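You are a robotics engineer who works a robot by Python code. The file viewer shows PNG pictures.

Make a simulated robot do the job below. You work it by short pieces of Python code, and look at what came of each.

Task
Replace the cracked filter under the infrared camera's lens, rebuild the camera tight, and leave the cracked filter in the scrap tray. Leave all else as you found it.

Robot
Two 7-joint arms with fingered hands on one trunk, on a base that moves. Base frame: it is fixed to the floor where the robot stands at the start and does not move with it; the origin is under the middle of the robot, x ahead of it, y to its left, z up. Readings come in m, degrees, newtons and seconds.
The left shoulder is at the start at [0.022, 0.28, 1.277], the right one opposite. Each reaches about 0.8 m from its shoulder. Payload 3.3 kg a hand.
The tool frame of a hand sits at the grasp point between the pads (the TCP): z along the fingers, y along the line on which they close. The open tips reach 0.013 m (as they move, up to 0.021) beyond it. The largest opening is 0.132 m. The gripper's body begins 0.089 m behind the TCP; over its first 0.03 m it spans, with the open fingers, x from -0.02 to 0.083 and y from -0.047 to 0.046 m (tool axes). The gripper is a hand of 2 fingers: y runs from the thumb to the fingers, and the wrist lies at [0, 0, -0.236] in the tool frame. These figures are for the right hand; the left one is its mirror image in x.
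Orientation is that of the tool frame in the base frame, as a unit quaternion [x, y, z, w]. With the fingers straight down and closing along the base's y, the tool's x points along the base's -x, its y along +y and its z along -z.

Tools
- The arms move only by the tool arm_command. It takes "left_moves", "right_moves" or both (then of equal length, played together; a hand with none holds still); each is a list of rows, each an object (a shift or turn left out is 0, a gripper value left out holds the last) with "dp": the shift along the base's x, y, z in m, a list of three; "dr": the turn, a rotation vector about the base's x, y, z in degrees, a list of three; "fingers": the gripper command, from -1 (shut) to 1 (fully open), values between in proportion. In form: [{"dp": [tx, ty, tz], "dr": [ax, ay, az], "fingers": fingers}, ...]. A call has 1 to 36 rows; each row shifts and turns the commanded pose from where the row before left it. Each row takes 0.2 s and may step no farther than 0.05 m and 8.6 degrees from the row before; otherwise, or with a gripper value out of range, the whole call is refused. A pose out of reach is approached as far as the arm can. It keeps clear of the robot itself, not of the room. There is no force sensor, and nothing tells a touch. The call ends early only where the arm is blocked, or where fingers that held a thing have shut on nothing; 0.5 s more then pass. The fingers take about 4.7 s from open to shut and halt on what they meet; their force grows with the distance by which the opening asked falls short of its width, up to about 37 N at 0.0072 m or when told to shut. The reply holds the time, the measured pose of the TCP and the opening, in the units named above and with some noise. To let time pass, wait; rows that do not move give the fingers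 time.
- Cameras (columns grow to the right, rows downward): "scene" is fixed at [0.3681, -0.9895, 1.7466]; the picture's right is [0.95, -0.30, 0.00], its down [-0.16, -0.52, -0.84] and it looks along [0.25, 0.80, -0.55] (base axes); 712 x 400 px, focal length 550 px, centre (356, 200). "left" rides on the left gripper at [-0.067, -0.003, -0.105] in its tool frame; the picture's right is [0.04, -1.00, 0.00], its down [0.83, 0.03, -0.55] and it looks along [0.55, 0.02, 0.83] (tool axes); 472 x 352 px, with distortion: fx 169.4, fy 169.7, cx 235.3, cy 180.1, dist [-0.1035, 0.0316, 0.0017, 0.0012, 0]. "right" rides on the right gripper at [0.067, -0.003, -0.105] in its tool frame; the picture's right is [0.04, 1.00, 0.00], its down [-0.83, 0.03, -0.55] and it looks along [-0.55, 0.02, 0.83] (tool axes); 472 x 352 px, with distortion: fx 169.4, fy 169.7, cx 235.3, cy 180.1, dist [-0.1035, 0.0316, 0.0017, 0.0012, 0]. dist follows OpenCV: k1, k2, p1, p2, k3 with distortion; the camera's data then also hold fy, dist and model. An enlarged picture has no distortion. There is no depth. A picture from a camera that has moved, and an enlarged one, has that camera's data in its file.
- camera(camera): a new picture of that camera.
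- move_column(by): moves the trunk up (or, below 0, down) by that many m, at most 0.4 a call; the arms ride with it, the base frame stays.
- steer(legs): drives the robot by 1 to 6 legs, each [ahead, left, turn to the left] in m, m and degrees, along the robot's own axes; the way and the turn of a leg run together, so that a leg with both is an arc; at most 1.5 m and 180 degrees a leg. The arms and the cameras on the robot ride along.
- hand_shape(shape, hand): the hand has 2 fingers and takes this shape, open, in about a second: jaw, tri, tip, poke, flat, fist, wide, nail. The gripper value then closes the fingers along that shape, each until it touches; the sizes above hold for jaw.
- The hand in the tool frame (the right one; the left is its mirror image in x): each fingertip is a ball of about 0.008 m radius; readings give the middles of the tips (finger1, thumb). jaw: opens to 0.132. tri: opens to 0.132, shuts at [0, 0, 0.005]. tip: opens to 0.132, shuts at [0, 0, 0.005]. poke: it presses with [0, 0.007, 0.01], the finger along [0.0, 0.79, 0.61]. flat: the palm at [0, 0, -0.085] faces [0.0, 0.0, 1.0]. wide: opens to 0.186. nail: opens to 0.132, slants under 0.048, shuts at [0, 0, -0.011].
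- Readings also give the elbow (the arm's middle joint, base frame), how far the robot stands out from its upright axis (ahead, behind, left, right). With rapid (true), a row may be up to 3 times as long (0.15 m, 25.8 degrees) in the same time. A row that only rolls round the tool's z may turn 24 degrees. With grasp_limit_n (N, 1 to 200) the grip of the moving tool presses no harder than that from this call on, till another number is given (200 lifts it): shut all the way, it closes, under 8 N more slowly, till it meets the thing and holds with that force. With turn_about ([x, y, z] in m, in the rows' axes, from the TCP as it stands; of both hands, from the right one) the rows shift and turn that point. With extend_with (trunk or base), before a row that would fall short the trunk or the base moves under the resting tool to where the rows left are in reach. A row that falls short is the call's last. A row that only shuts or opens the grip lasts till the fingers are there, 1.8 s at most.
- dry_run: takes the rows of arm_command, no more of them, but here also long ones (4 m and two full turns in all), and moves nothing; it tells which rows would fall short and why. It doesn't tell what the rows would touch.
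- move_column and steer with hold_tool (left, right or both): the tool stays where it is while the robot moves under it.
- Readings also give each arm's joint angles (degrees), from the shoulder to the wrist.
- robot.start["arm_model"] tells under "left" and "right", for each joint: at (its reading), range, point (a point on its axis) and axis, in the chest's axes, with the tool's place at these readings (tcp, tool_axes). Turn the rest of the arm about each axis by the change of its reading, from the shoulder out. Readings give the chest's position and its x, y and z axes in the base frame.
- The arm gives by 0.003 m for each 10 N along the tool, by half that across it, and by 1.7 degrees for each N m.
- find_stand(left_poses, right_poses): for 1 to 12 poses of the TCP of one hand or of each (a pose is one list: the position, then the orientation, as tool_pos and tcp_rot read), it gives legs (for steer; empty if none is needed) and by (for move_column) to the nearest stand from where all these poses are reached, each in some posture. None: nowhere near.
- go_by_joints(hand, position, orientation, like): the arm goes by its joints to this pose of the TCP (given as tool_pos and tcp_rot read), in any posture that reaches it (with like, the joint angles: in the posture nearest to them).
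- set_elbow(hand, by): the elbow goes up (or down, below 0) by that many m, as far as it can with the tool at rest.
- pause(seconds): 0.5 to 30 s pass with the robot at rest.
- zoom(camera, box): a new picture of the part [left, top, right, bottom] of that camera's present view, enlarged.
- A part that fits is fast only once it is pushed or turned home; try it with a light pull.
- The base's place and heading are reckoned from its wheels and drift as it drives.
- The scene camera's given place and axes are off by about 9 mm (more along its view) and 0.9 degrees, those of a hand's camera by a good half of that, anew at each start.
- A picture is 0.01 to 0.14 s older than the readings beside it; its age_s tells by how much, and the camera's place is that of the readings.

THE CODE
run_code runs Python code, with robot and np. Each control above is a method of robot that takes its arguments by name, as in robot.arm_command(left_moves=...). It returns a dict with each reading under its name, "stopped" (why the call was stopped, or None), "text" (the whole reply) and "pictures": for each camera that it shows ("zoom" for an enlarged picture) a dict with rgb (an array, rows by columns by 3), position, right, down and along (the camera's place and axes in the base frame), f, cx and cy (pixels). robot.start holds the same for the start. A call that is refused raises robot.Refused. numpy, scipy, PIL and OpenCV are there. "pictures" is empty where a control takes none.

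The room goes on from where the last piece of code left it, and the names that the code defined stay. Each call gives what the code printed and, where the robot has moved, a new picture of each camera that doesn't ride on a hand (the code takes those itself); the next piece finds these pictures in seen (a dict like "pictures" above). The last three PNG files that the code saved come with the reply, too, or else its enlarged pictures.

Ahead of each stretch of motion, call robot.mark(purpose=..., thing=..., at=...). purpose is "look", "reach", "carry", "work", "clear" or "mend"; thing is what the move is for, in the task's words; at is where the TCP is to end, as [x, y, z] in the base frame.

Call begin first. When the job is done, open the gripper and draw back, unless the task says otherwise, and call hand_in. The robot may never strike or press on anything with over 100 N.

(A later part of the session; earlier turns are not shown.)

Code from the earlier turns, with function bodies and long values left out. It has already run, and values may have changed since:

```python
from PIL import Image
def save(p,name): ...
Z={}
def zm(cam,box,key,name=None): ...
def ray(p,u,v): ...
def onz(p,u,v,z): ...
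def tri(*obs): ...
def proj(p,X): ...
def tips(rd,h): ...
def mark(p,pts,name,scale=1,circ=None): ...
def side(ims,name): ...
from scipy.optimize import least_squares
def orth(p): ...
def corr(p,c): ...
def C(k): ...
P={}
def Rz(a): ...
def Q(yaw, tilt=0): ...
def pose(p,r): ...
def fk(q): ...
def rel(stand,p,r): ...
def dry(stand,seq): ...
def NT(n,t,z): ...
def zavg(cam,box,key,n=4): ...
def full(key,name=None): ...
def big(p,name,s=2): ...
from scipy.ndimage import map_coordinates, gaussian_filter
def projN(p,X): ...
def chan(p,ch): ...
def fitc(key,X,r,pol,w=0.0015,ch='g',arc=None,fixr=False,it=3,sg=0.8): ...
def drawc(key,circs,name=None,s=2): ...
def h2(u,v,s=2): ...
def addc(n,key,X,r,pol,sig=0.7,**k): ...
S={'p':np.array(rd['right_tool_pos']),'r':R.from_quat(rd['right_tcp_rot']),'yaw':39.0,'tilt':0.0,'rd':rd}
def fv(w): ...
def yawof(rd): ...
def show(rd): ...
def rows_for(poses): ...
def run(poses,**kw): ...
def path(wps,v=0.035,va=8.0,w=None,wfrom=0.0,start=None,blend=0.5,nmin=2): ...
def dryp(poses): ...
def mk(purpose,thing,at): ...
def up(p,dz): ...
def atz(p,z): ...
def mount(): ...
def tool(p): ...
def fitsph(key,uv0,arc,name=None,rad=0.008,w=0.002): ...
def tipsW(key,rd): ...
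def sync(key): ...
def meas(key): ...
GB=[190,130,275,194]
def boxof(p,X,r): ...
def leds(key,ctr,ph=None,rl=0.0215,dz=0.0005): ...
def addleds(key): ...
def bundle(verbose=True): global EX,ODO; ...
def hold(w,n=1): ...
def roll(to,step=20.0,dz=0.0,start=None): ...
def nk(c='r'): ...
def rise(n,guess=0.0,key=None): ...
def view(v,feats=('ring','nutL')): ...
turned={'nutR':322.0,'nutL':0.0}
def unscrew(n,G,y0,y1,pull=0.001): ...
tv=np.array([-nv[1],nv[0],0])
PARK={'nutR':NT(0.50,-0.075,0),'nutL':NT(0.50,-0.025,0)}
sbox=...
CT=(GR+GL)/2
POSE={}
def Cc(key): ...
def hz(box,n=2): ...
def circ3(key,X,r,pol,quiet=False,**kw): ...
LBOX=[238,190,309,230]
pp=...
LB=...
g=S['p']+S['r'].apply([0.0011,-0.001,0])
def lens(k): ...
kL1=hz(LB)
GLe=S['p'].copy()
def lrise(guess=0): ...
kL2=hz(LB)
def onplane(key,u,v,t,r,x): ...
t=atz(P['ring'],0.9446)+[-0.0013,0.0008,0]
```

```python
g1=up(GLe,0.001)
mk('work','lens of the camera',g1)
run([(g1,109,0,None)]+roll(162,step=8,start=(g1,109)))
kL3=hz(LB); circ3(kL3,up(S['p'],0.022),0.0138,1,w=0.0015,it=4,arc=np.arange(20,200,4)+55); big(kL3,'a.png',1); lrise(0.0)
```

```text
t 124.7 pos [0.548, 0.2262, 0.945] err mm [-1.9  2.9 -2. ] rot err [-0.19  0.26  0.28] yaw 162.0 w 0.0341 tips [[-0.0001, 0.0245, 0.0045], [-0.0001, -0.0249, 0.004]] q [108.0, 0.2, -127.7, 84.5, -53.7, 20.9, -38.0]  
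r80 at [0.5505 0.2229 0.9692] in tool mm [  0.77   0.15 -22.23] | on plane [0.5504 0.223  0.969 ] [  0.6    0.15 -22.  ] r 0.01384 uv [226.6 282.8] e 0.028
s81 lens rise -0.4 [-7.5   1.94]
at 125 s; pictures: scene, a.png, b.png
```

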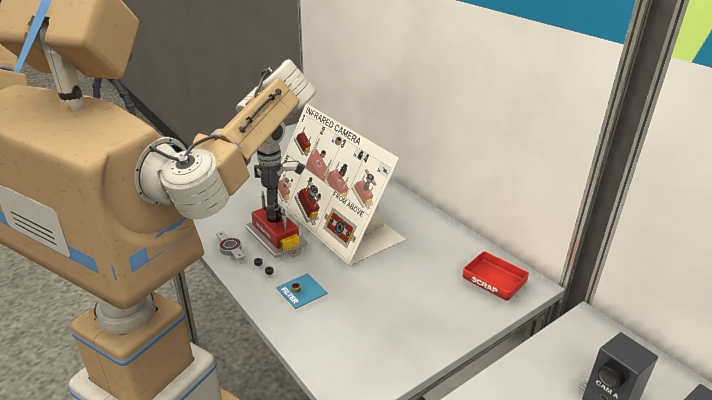

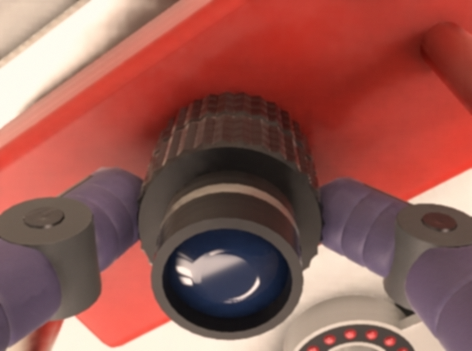

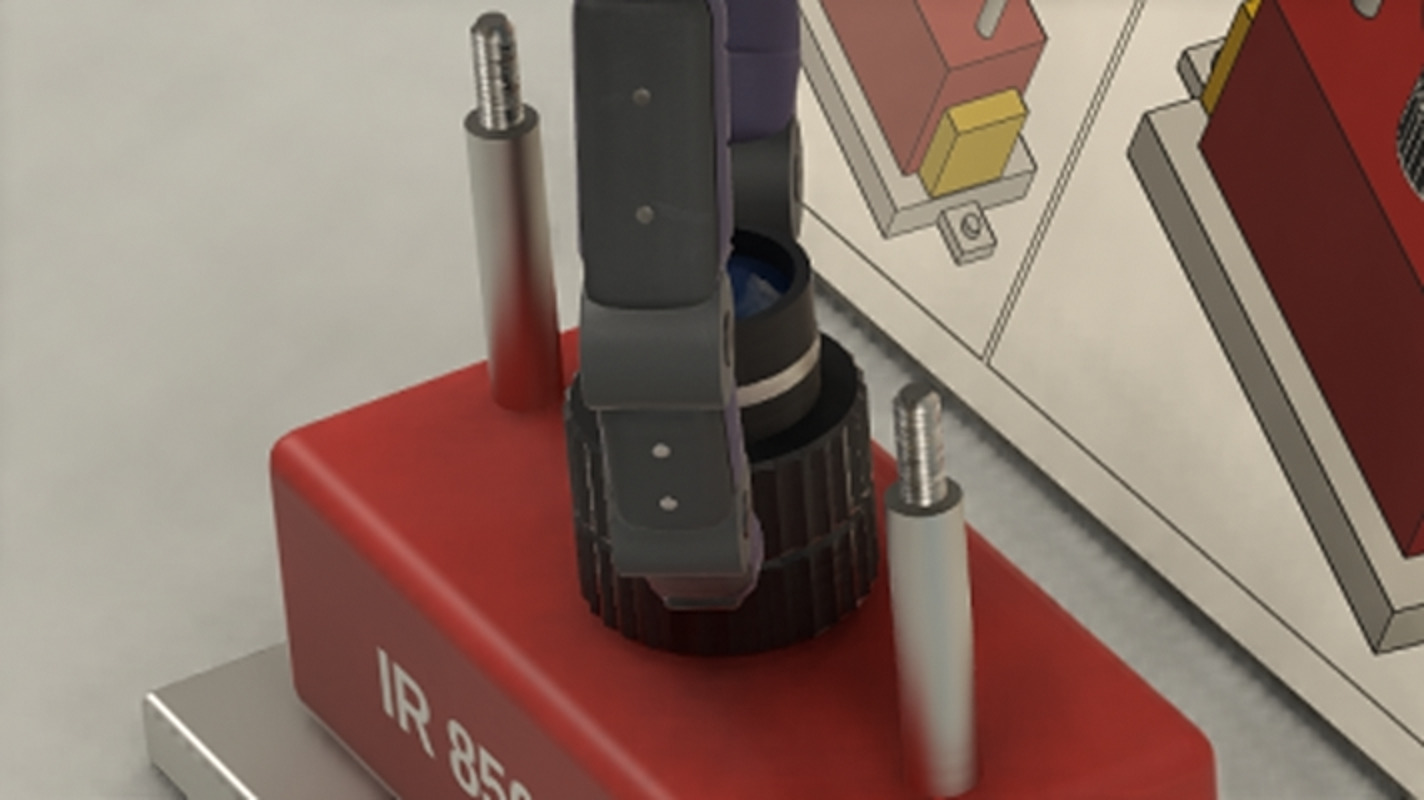

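```python
def shift(k0,k1,box,guess=(0,0)):
    a=chan(Z[k0],'g');b=chan(Z[k1],'g');a=gaussian_filter(a,.7);b=gaussian_filter(b,.7); l,t,r,bt=box; yy,xx=np.mgrid[t:bt,l:r]; A=a[t:bt,l:r]
    so=least_squares(lambda x:(x[2]*map_coordinates(b,[yy+x[1],xx+x[0]],order=3)+x[3]-A).ravel(),[*guess,1,0],diff_step=None,loss='soft_l1',f_scale=4)
    return so.x.round(2)
print(shift('slens','s81',(382,165,416,200)),shift('slens','s81',(405,160,440,186)),shift('slens','s81',(335,318,400,335)))
def crop(k,b,s): 
    im=Image.fromarray(np.clip((Z[k]['rgb']/255.)**0.55*280,0,255).astype(np.uint8)).crop(b); return im.resize((im.width*s,im.height*s),Image.BICUBIC)
side([crop(k,(270,150,450,340),4) for k in('s79','s81')],'a.png')
side([crop(k,(130,80,330,220),3) for k in('r78','r80')],'b.png')
```

```text
[-0.04 -0.35  1.02  1.96] [ 0.05 -0.3   0.93 14.5 ] [ 3.34 -0.54  1.72 -4.55]
at 125 s; pictures: a.png, b.png
```

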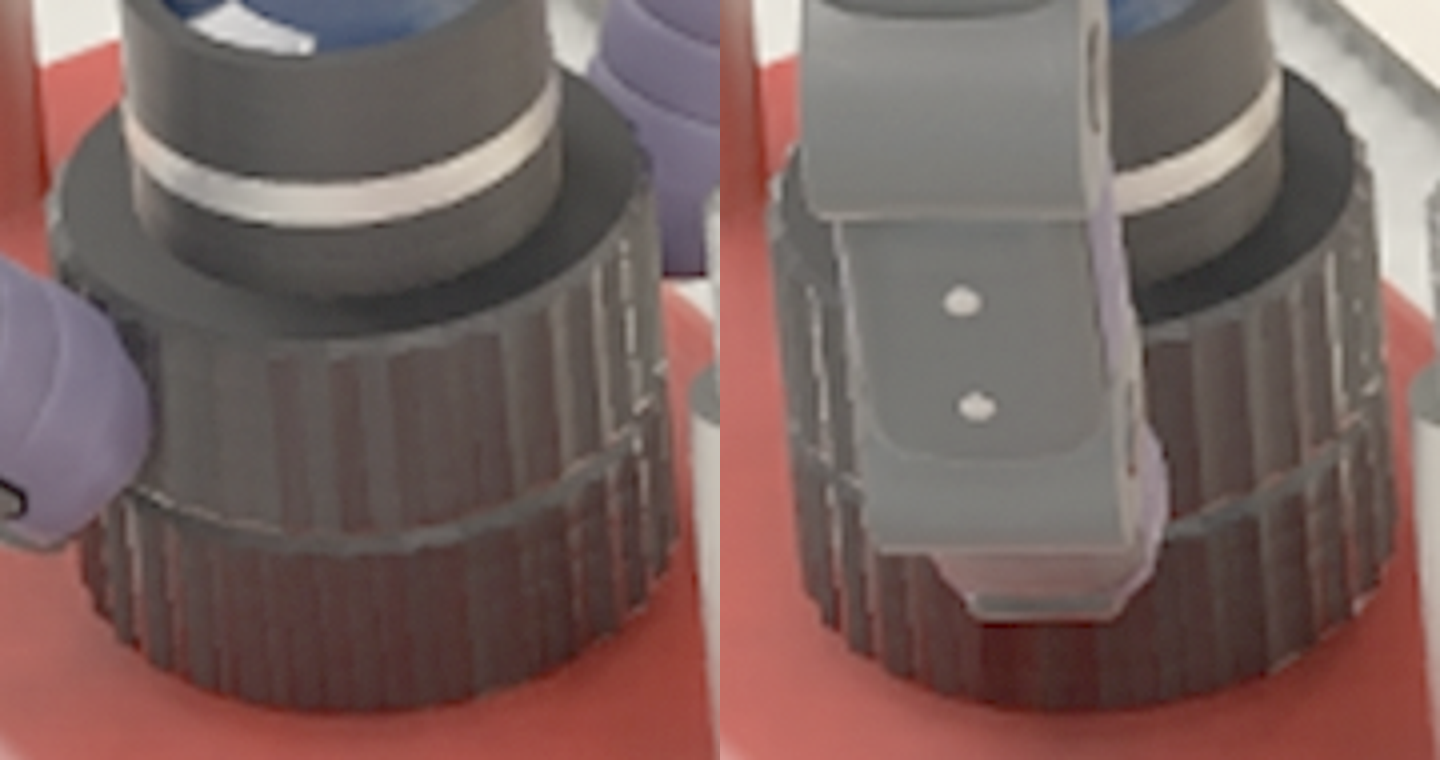

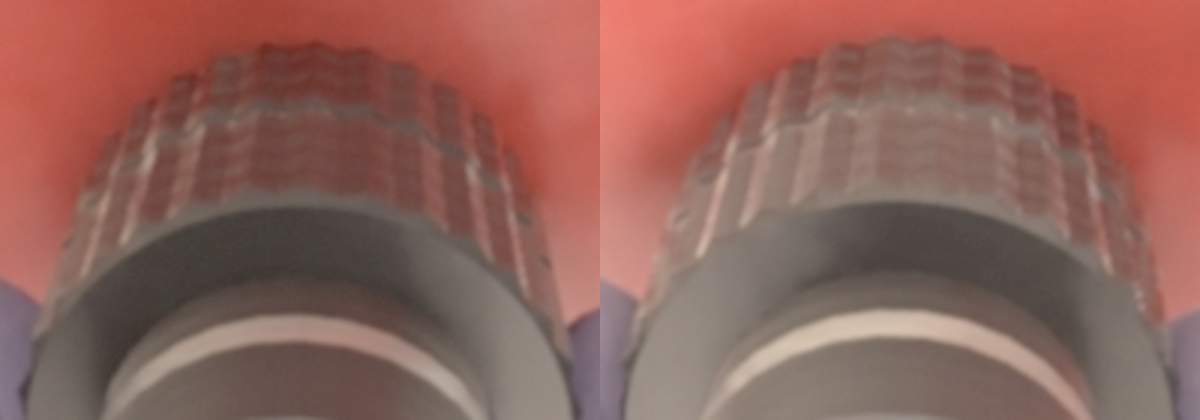

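```python
GT=np.array([0.5494,0.2236,0.9675])
mk('reach','lens of the camera',GT)
run(hold(0.048)+[(atz(GT,0.957),162,0,None),(GT,162,0,0.042),(GT,162,0,0.038)]+roll(-46,step=21,start=(GT,162)))
def lens2(k):
    y=np.degrees(np.arctan2(*(-POSE[k][1].as_matrix()[1::-1,0])))
    return circ3(k,up(POSE[k][0],0.001),0.0138,1,w=0.002,it=5,arc=np.r_[-60:61:4]+y)
k=hz(GB); X=lens2(k); drawc(Cc(k),[(X,0.0138)],'a.png',1); lrise()
```

```text
t 129.0 pos [0.5471, 0.2248, 0.9673] err mm [-2.3  1.2 -0.2] rot err [-0.09 -0.21 -0.01] yaw -46.0 w 0.0365 tips [[0.0008, 0.0272, 0.0063], [0.0001, -0.027, 0.0052]] q [100.7, 4.8, -108.1, 81.0, -74.5, 12.3, 161.3]  
r82 at [0.5488 0.2239 0.9688] in tool mm [ 0.64 -0.16 -1.29] | on plane [0.549  0.2238 0.9685] [ 0.46 -0.17 -1.  ] r 0.01384 uv [220.8 237.5] e 0.027
s83 lens rise 0.11 [-0.01 -0.36]
at 129 s; pictures: scene, a.png, b.png
```

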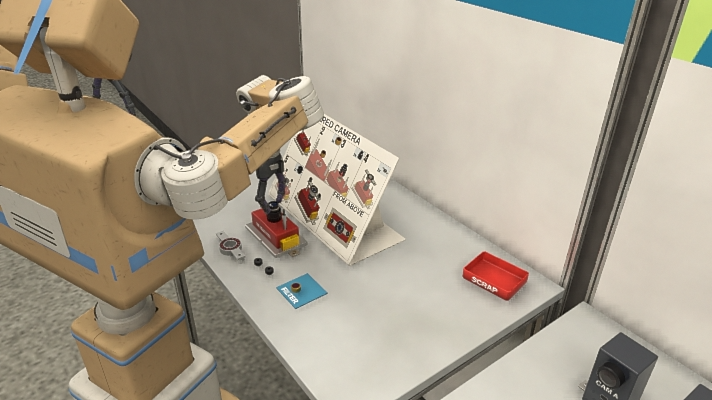

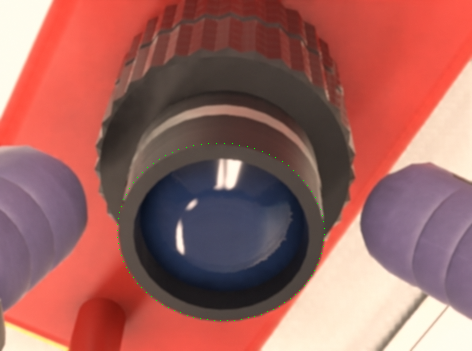

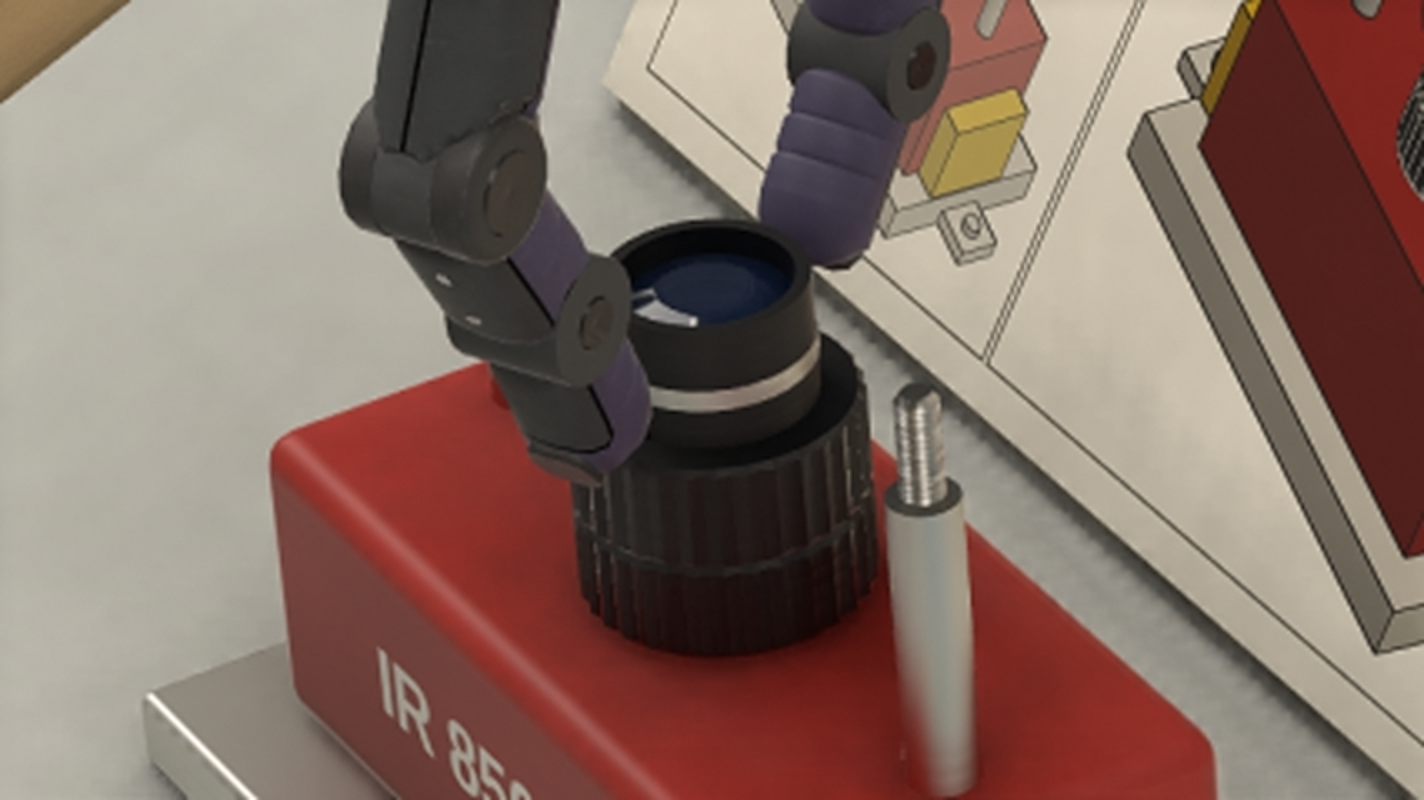

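```python
turned['lens']=50.0; LP=0.0008
def lens_un(first=False,y0=-46,y1=286,pull=0.0015):
    h=turned['lens']/360*LP; h1=h+(y1-y0)/360*LP; p=up(GT,h)
    mk('work','lens of the camera',up(GT,h1))
    if first: run(hold(0.0))
    else: run(hold(0.038)+roll(y0,step=23.5)+[(p,y0,0,None),(p,y0,0,0.0)])
    run(roll(y1,step=22)+[(up(GT,h1+pull),y1,0,None)]); turned['lens']+=y1-y0
    print('turns',turned['lens']/360,'expected',h1*1000); k=hz(GB); lens2(k); big(k,'a.png',1); lrise(h1)
lens_un(True)
```

```text
t 130.7 pos [0.5473, 0.2254, 0.9657] err mm [-2.1  1.8 -1.8] rot err [-0.15 -0.06 -0.01] yaw -46.0 w 0.0227 tips [[0.0, 0.0193, 0.0048], [0.0002, -0.0189, 0.004]] q [100.6, 4.9, -108.1, 81.0, -74.4, 12.3, 161.3]  
t 134.4 pos [0.5466, 0.2252, 0.967] err mm [-2.8  1.6 -2.8] rot err [-0.25  0.05  0.35] yaw 286 w 0.0224 tips [[0.0, 0.0193, 0.0048], [0.0002, -0.0189, 0.004]] q [115.1, -1.9, -133.3, 87.9, -46.6, 25.9, -157.0]  
turns 1.0611111111111111 expected 0.8488888888888889
r84 at [0.5529 0.2128 0.9528] in tool mm [-11.36   0.41  17.09] | on plane [0.5501 0.2236 0.9708] [-0.21  0.63 -1.  ] r 0.01177 uv [226.6 242. ] e 0.003
s85 lens rise 0.89 [ 0.13 -2.86]
at 134 s; pictures: scene, a.png, b.png
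```

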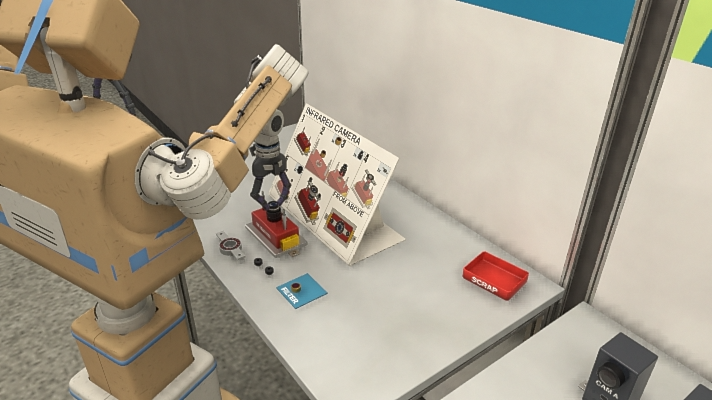

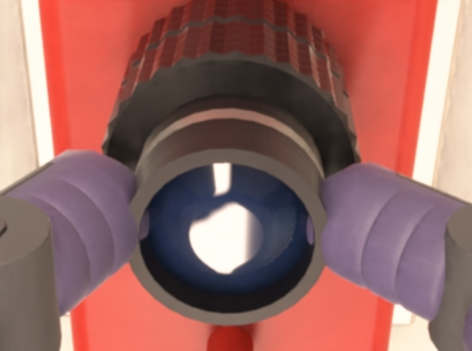

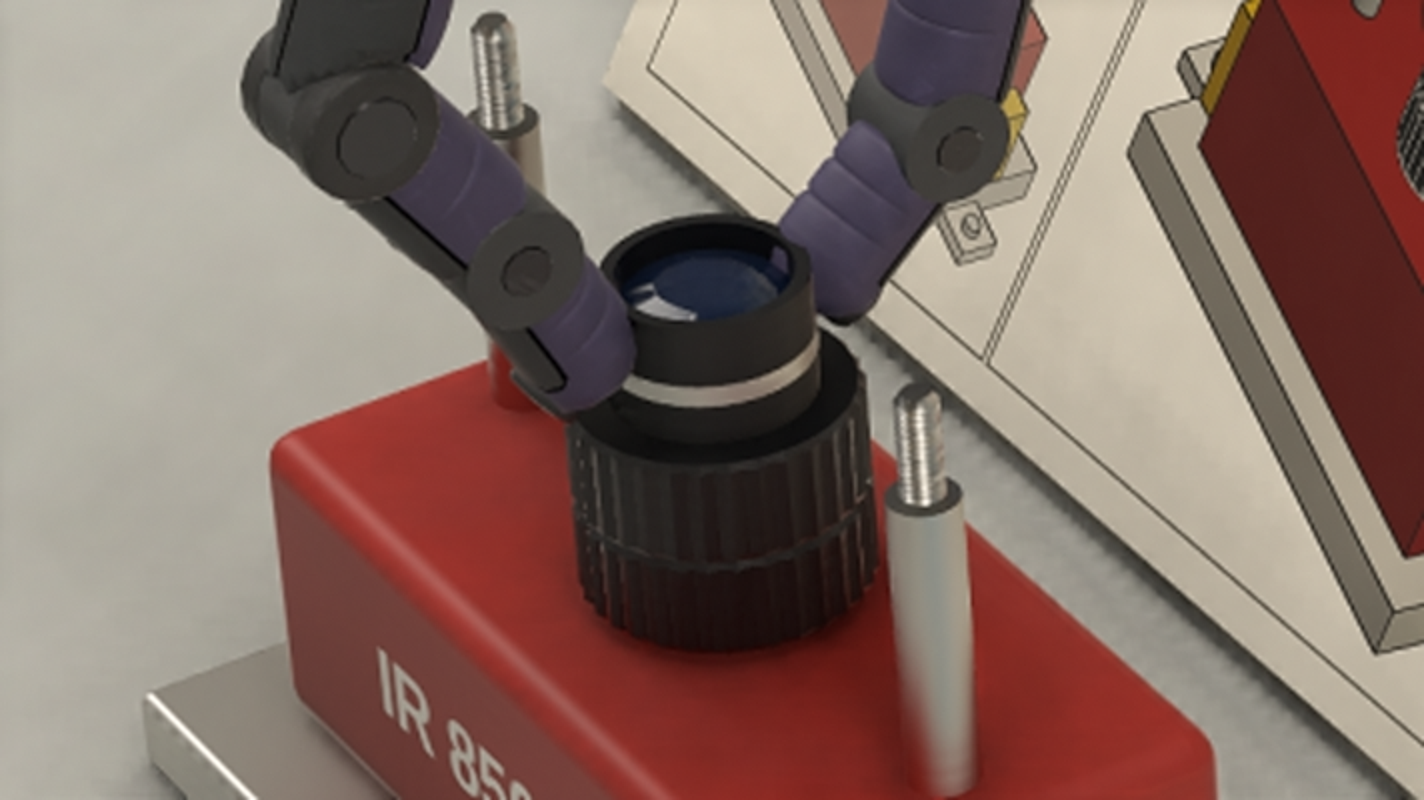

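```python
def lens2(k):
    y=np.degrees(np.arctan2(*(-POSE[k][1].as_matrix()[1::-1,0])))
    return circ3(k,up(POSE[k][0],0.001),0.0118,1,w=0.0012,it=5,arc=np.r_[-70:71:4,110:251:4]+y)
def lens_un(y0=-46,y1=286,pull=0.0015):
    h=turned['lens']/360*LP; h1=h+(y1-y0)/360*LP; p=up(GT,h)
    mk('work','lens of the camera',up(GT,h1))
    run(hold(0.038)+roll(y0,step=23.5)+[(p,y0,0,None),(p,y0,0,0.0)],grasp_limit_n=15)
    run(roll(y1,step=22)+[(up(GT,h1+pull),y1,0,None)]); turned['lens']+=y1-y0
    print('turns',turned['lens']/360,'expected',h1*1000); k=hz(GB); lens2(k); big(k,'a.png',1); k=lrise(h1); big(k,'b.png',1)
lens_un()
```

```text
t 139.8 pos [0.547, 0.2238, 0.9679] err mm [-2.4  0.2 -0.4] rot err [-0.15 -0.06  0.1 ] yaw -46 w 0.0235 tips [[0.0, 0.0193, 0.0048], [0.0002, -0.0189, 0.004]] q [101.8, 4.7, -109.9, 81.7, -72.8, 13.6, 162.0]  
t 143.5 pos [0.547, 0.2249, 0.9694] err mm [-2.4  1.3 -1.2] rot err [-0.27  0.21  0.51] yaw 286 w 0.0232 tips [[0.0, 0.0193, 0.0048], [0.0002, -0.0189, 0.004]] q [115.3, -1.8, -133.6, 87.9, -46.3, 26.2, -157.2]  
turns 1.9833333333333334 expected 1.586666666666667
r86 at [0.5493 0.2243 0.9706] in tool mm [0.67 0.08 0.02] | on plane [0.5491 0.2249 0.9716] [ 1.28  0.1  -1.  ] r 0.01169 uv [222.9 232.3] e 0.026
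s87 lens rise 1.6 [-0.26 -5.13]
at 144 s; pictures: scene, a.png, b.png
```

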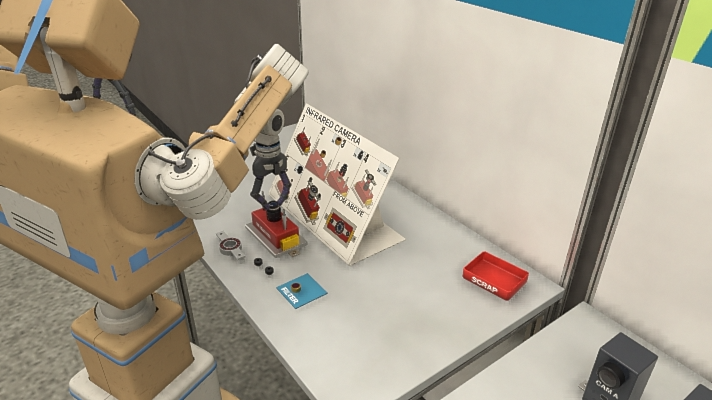

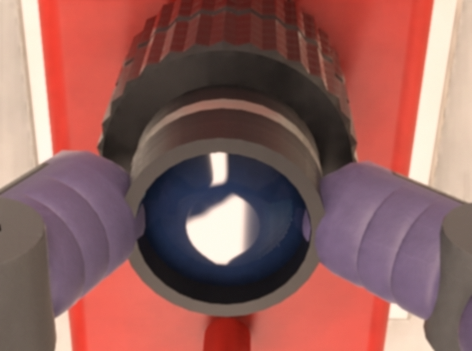

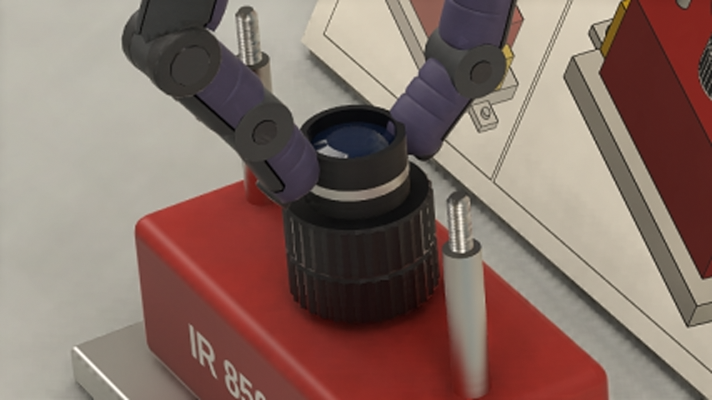

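```python
GT=np.array([0.5493,0.2237,0.9668])
lens_un(pull=0.002)
```

```text
t 149.7 pos [0.5468, 0.2249, 0.9682] err mm [-2.5  1.2 -0.2] rot err [-0.03 -0.36  0.2 ] yaw -46 w 0.0249 tips [[0.0, 0.0193, 0.0048], [0.0002, -0.0189, 0.004]] q [102.1, 4.6, -110.3, 82.2, -72.3, 13.5, 162.4]  
t 153.6 pos [0.5483, 0.2255, 0.9681] err mm [-1.   1.8 -3. ] rot err [-0.37 -0.3   0.51] yaw 286 w 0.0246 tips [[0.0, 0.0193, 0.0048], [0.0002, -0.0189, 0.004]] q [116.0, -2.7, -134.8, 88.3, -44.9, 26.4, -156.1]  
turns 2.9055555555555554 expected 2.3244444444444445
r88 at [0.5496 0.2239 0.972 ] in tool mm [ 0.12  0.3  -0.87] | on plane [0.5495 0.224  0.9721] [ 0.2  0.3 -1. ] r 0.01179 uv [224.2 239.3] e 0.027
s89 lens rise 2.34 [-0.48 -7.48]
at 154 s; pictures: scene, a.png, b.png
```

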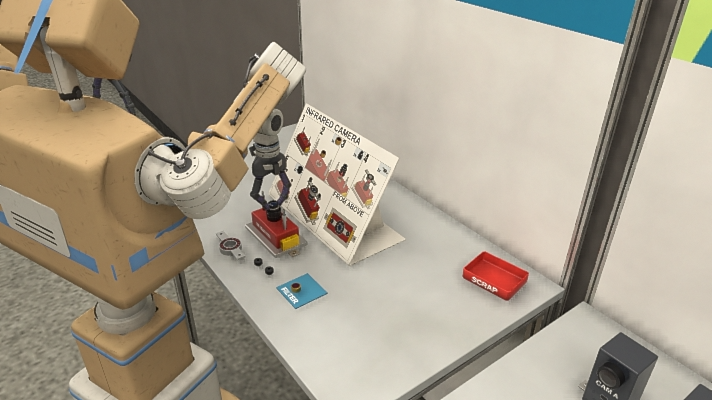

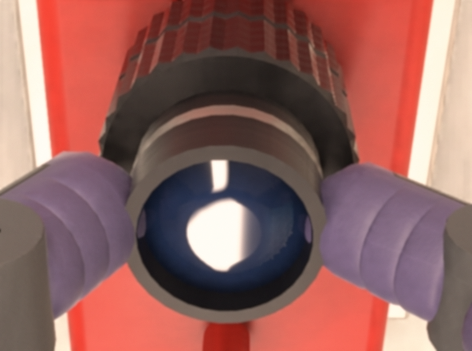

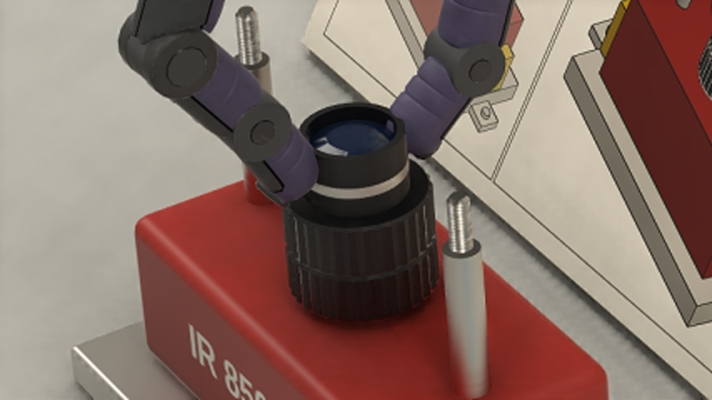

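```python
lens_un(pull=0.002)
```

```text
t 159.1 pos [0.5465, 0.2236, 0.9678] err mm [-2.8 -0.1 -1.3] rot err [-0.15 -0.06  0.2 ] yaw -46 w 0.0235 tips [[0.0003, 0.0203, 0.0053], [0.0002, -0.0189, 0.004]] q [100.8, 4.9, -108.0, 81.4, -74.6, 12.4, 161.3]  
t 162.8 pos [0.5473, 0.2251, 0.97] err mm [-2.   1.4 -1.9] rot err [-0.32 -0.05  0.58] yaw 286 w 0.0239 tips [[0.0003, 0.0203, 0.0053], [0.0001, -0.0179, 0.0037]] q [115.7, -2.3, -133.9, 87.9, -46.1, 26.5, -156.9]  
turns 3.827777777777778 expected 3.062222222222222
r90 at [0.5503 0.2238 0.9731] in tool mm [-0.2   1.01 -1.27] | on plane [0.5504 0.2236 0.9729] [-0.37  1.01 -1.  ] r 0.01183 uv [229.4 243.1] e 0.029
s91 lens rise 5.01 [ -0.48 -16.06]
at 163 s; pictures: scene, a.png, b.png
```

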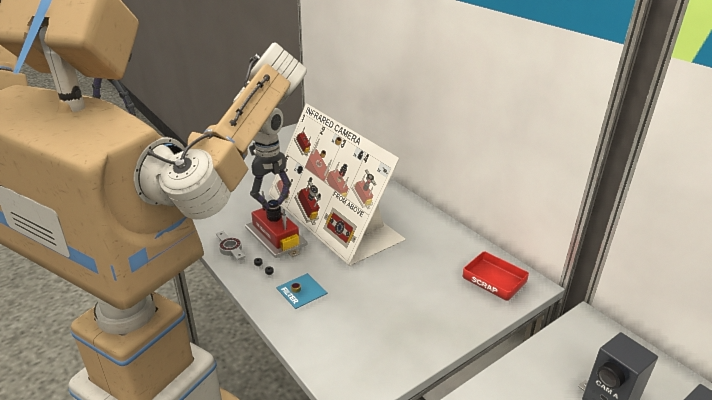

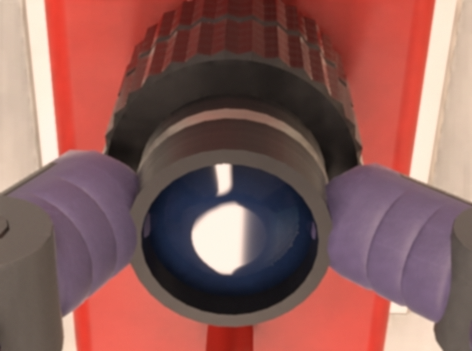

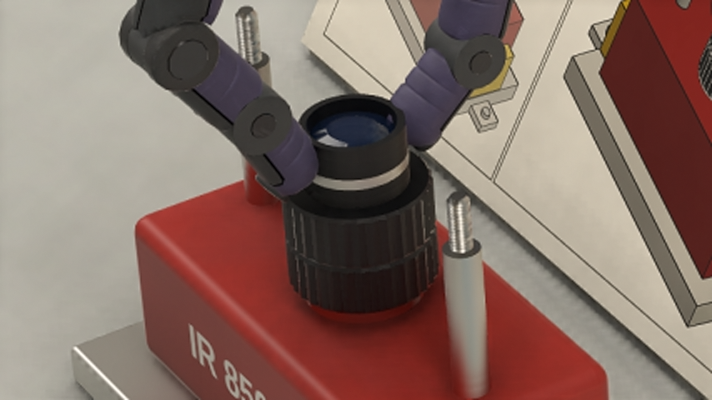

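```python
LFREE=S['p'].copy(); PL=NT(0.615,-0.105,0.9075)
mk('carry','lens of the camera',PL)
run(path([(up(LFREE,0.018),286),(up(LFREE,0.068),286)],v=[0.005,0.02]))
k=hz(GB); lens2(k); kk=hz([190,70,275,194]); big(kk,'a.png',2); ks=nk('s'); zavg('scene',[224,175,322,230],ks,3); big(ks,'b.png',2); print(k,kk,ks)
```

```text
t 165.0 pos [0.5468, 0.2238, 1.0393] err mm [-2.5  0.1 -0.6] rot err [-0.32 -0.05  0.35] yaw 286.0 w 0.0239 tips [[0.0003, 0.0203, 0.0053], [0.0001, -0.0179, 0.0037]] q [124.7, -0.7, -130.7, 89.4, -49.5, 34.5, -157.4]  
r92 at [0.5503 0.2238 1.0411] in tool mm [-0.21  1.02 -1.26] | on plane [0.5504 0.2236 1.0409] [-0.37  1.02 -1.  ] r 0.01183 uv [229.4 243.1] e 0.028
r92 r93 s94
at 165 s; pictures: scene, a.png, b.png
```

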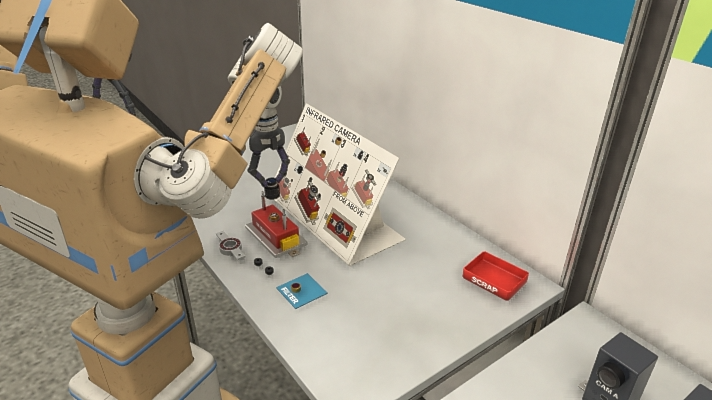

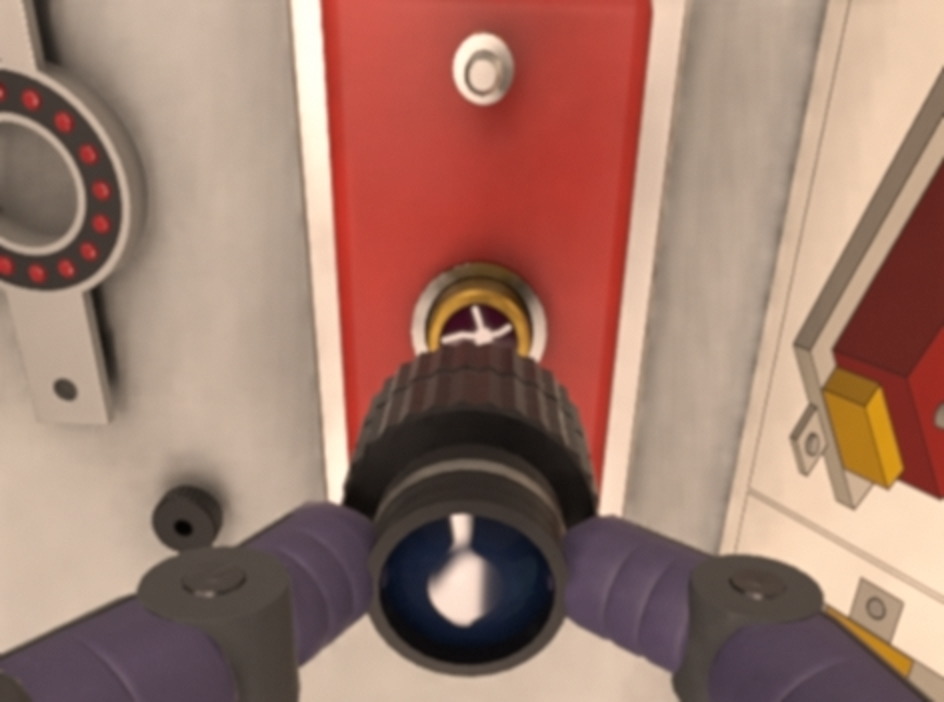

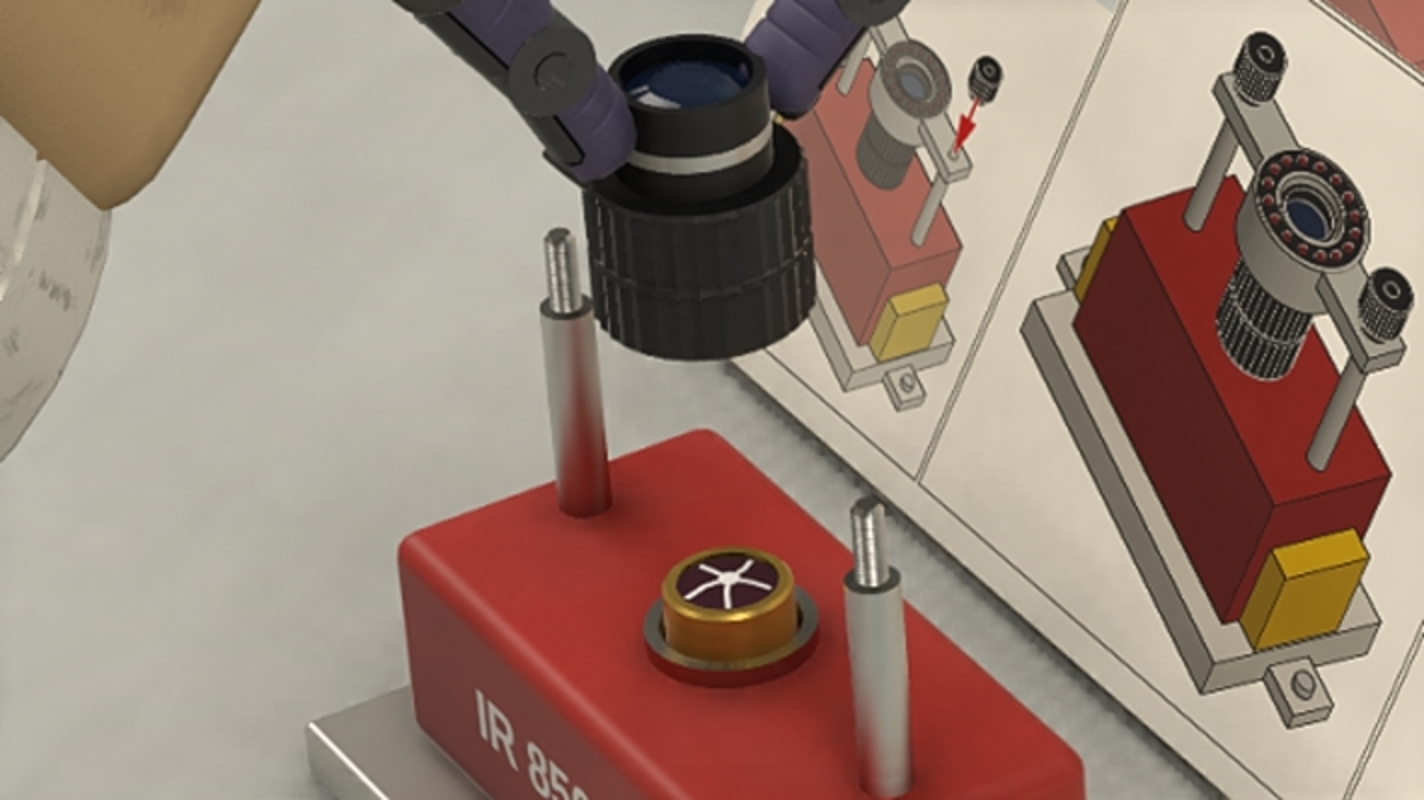

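```python
PL=NT(0.612,-0.105,0.9066)
pp=path([(atz(PL,1.03)+0.02*tv,180),(up(PL,0.02),107),(PL,107)],v=[0.025,0.025,0.007],va=17,blend=0.7)
print(len(pp))
if dryp(pp):
    mk('carry','lens of the camera',PL); run(pp,rapid=True)
    k=hz(GB); lens2(k); big(k,'a.png',1); ks=nk('s'); zavg('scene',sbox(up(PL,-0.015)),ks,2); big(ks,'b.png',1); print(k,ks)
```

```text
15
t 168.4 pos [0.6147, 0.0804, 0.9073] err mm [-1.1  0.8  0.7] rot err [0.14 0.18 0.09] yaw 107.0 w 0.0241 tips [[0.0003, 0.0203, 0.0053], [0.0001, -0.0179, 0.0037]] q [101.3, 32.2, -121.8, 104.6, -62.4, 2.4, 2.3]  
r95 at [0.6148 0.0793 0.9083] in tool mm [-0.02  1.11 -1.75] | on plane [0.6146 0.0797 0.9076] [-0.48  1.1  -1.  ] r 0.01188 uv [230.  243.8] e 0.001
r95 s96
at 168 s; pictures: scene, a.png, b.png
```

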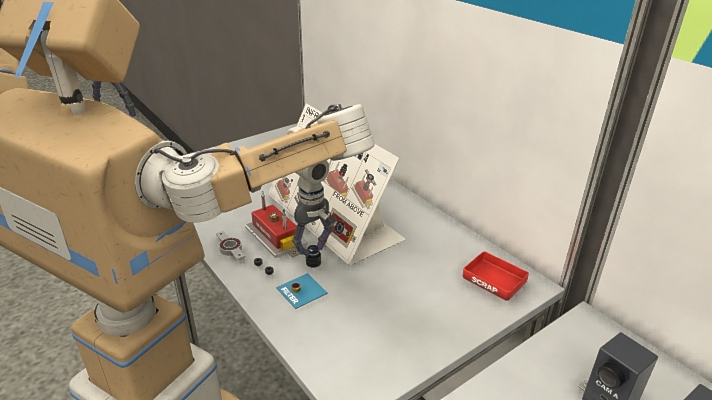

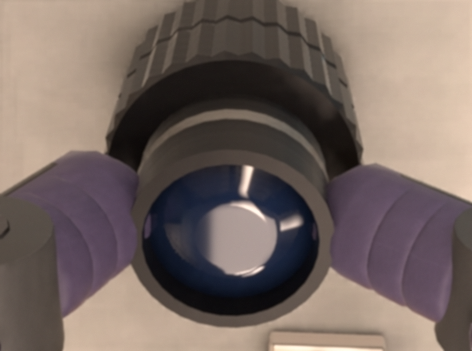

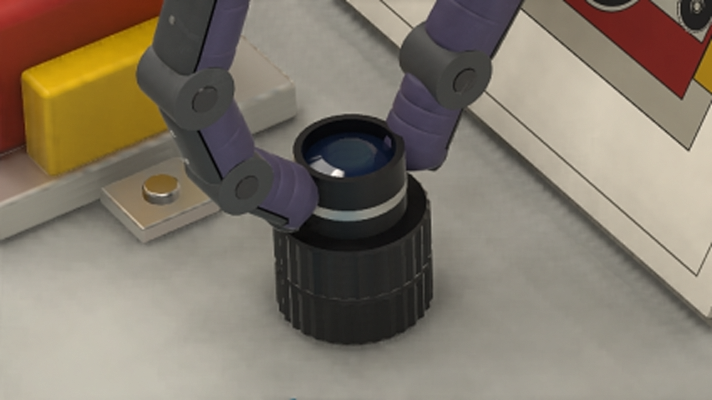

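```python
PARK['lens']=S['p'].copy()
mk('clear','lens of the camera',up(S['p'],0.03))
run(hold(0.040))
k=hz(GB); PARK['lens_seen']=lens2(k)
FBOX=[245,200,305,234]
zavg('scene',FBOX,'sfil',6)
cx=P['ring']
def zfit(key,X):
    # height on the camera's axis that matches the ray through X
    o=C(key)['position']; d=X-o; s=((cx-o)[:2]@d[:2])/(d[:2]@d[:2]); return o+s*d,s
X,r,uv,e=fitc('sfil',atz(cx,0.932),0.0092,1,ch='gold',w=0.002,it=5); Xf,s=zfit('sfil',X); print('glass',Xf,r*s,uv,e)
X2,r2,uv2,e=fitc('sfil',atz(cx,0.923),0.0155,1,ch='red',w=0.002,it=5,arc=np.r_[-20:25:2,135:185:2]); Xc,s=zfit('sfil',X2); print('collar',Xc,r2*s,uv2,e)
drawc('sfil',[(Xf,0.0092),(Xf,0.012),(atz(cx,0.923),0.0155),(atz(cx,0.923),0.013),(atz(cx,0.919),0.0155)],'b.png',2)
zavg('scene',sbox(P['fil'],60),'snew',4); drawc('snew',[(P['fil'],0.0092),(P['fil'],0.012),(atz(P['fil'],0.863),0.012)],'a.png',2)
```

```text
t 169.9 pos [0.616, 0.0797, 0.9061] err mm [ 0.2  0.1 -0.5] rot err [0.2  0.28 0.25] yaw 107.0 w 0.0405 tips [[-0.0009, 0.0286, 0.0039], [-0.0001, -0.0279, 0.0049]] q [101.0, 32.2, -121.8, 104.5, -62.3, 2.2, 2.2]  
r97 at [0.615  0.0786 0.9097] in tool mm [ 0.69  1.07 -3.07] | on plane [0.6146 0.0799 0.9076] [-0.59  1.06 -1.  ] r 0.01204 uv [229.7 244.5] e 0.002
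glass [0.5486 0.2248 0.931 ] 0.009305322498500326 [344.6707 175.1009] 3.172421564149111e-05
collar [0.5486 0.2248 0.9221] 0.01596504719579014 [347.3921 207.7264] 2.8341820349169974e-05
at 170 s; pictures: scene, b.png, a.png
```

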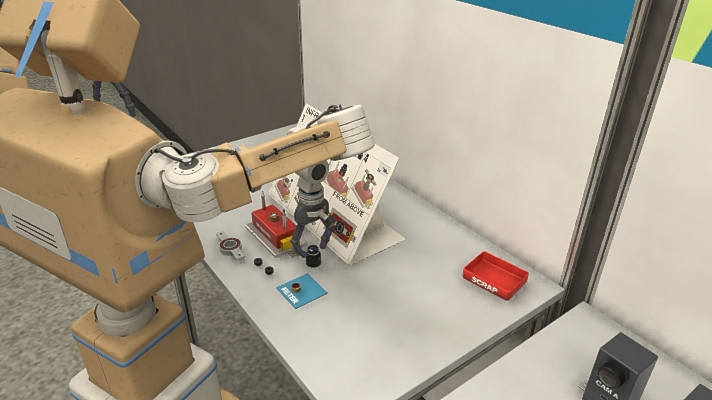

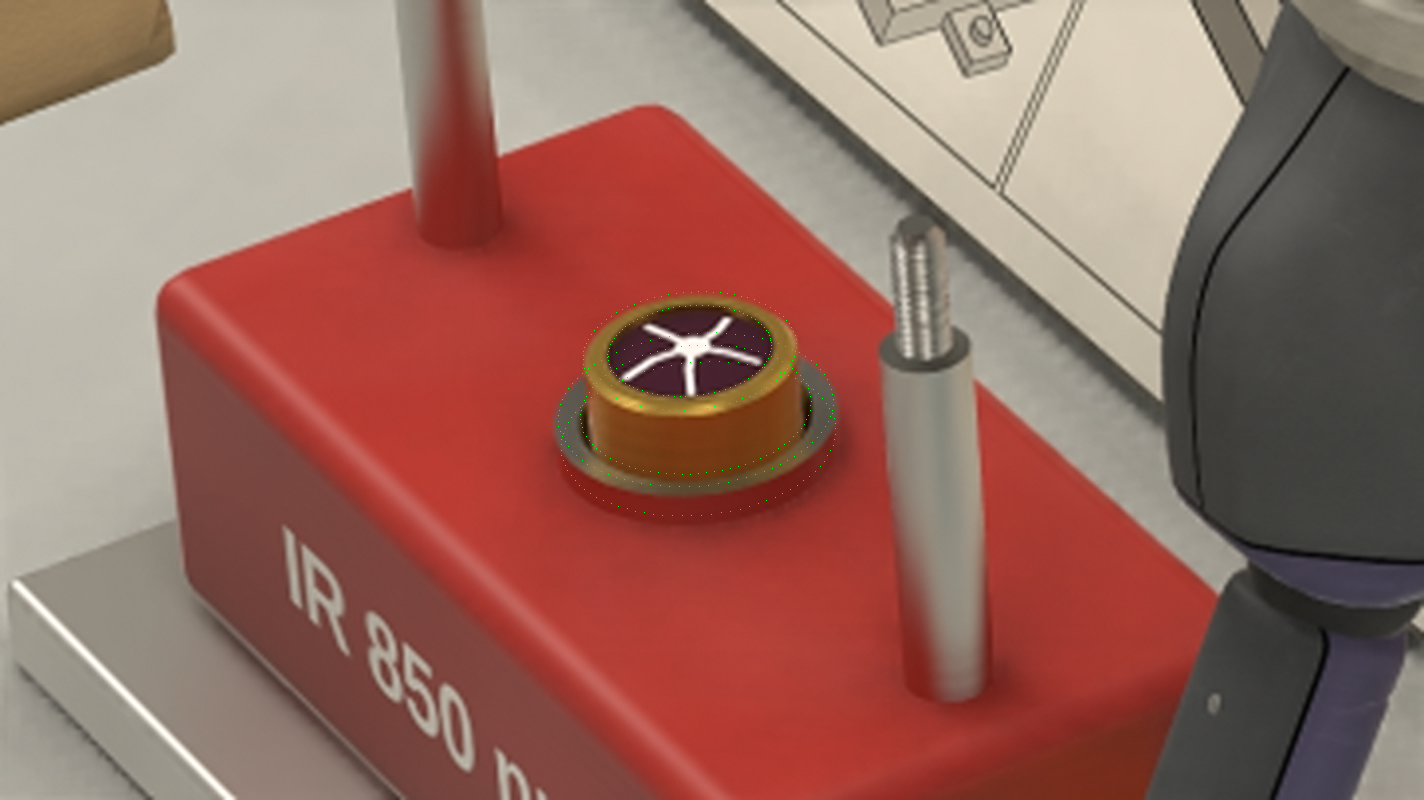

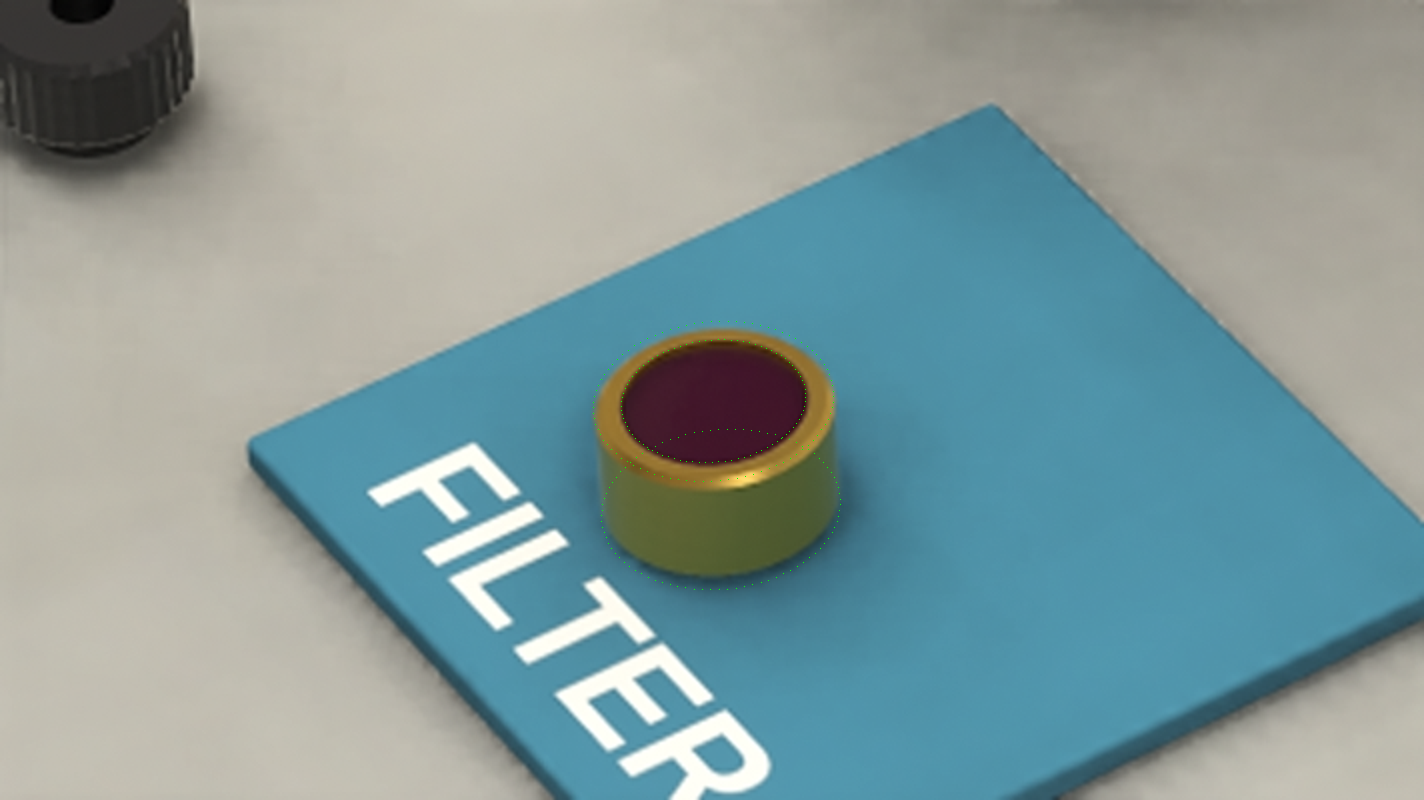

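```python
GF=np.array([0.5493,0.2237,0.9345])
pp=path([(up(S['p'],0.025),107),(NT(0.607,-0.075,1.005),107),(atz(GF,1.01)-0.012*tv,107),(up(GF,0.025),107),(GF,107)],v=[0.015,0.035,0.035,0.025,0.01],w=0.037,wfrom=0.3,blend=0.7)
print(len(pp))
def fil(k,dz=-0.002,**kw): return circ3(k,up(POSE[k][0],dz),0.0093,1,ch='gold',w=0.002,it=5,**kw)
if dryp(pp):
    mk('reach','cracked filter',GF); run(pp)
    k=hz(GB); X=fil(k); drawc(Cc(k),[(X,0.0093)],'a.png',2); ks=nk('s'); zavg('scene',FBOX,ks,2); big(ks,'b.png',2); print(k,ks)
```

```text
14
t 173.1 pos [0.5468, 0.2255, 0.9336] err mm [-2.5  1.8 -0.9] rot err [0.2  0.28 0.25] yaw 107.0 w 0.0376 tips [[-0.0003, 0.0264, 0.0048], [0.0001, -0.0266, 0.0046]] q [100.6, 3.4, -116.1, 81.2, -65.9, 13.6, 10.2]  
r98 at [0.5498 0.2224 0.9327] in tool mm [ 1.37 -0.14  1.76] | on plane [0.5498 0.2226 0.9325] [ 1.23 -0.14  2.  ] r 0.00932 uv [221.8 221.2] e 0.001
r98 s99
at 173 s; pictures: scene, a.png, b.png
```

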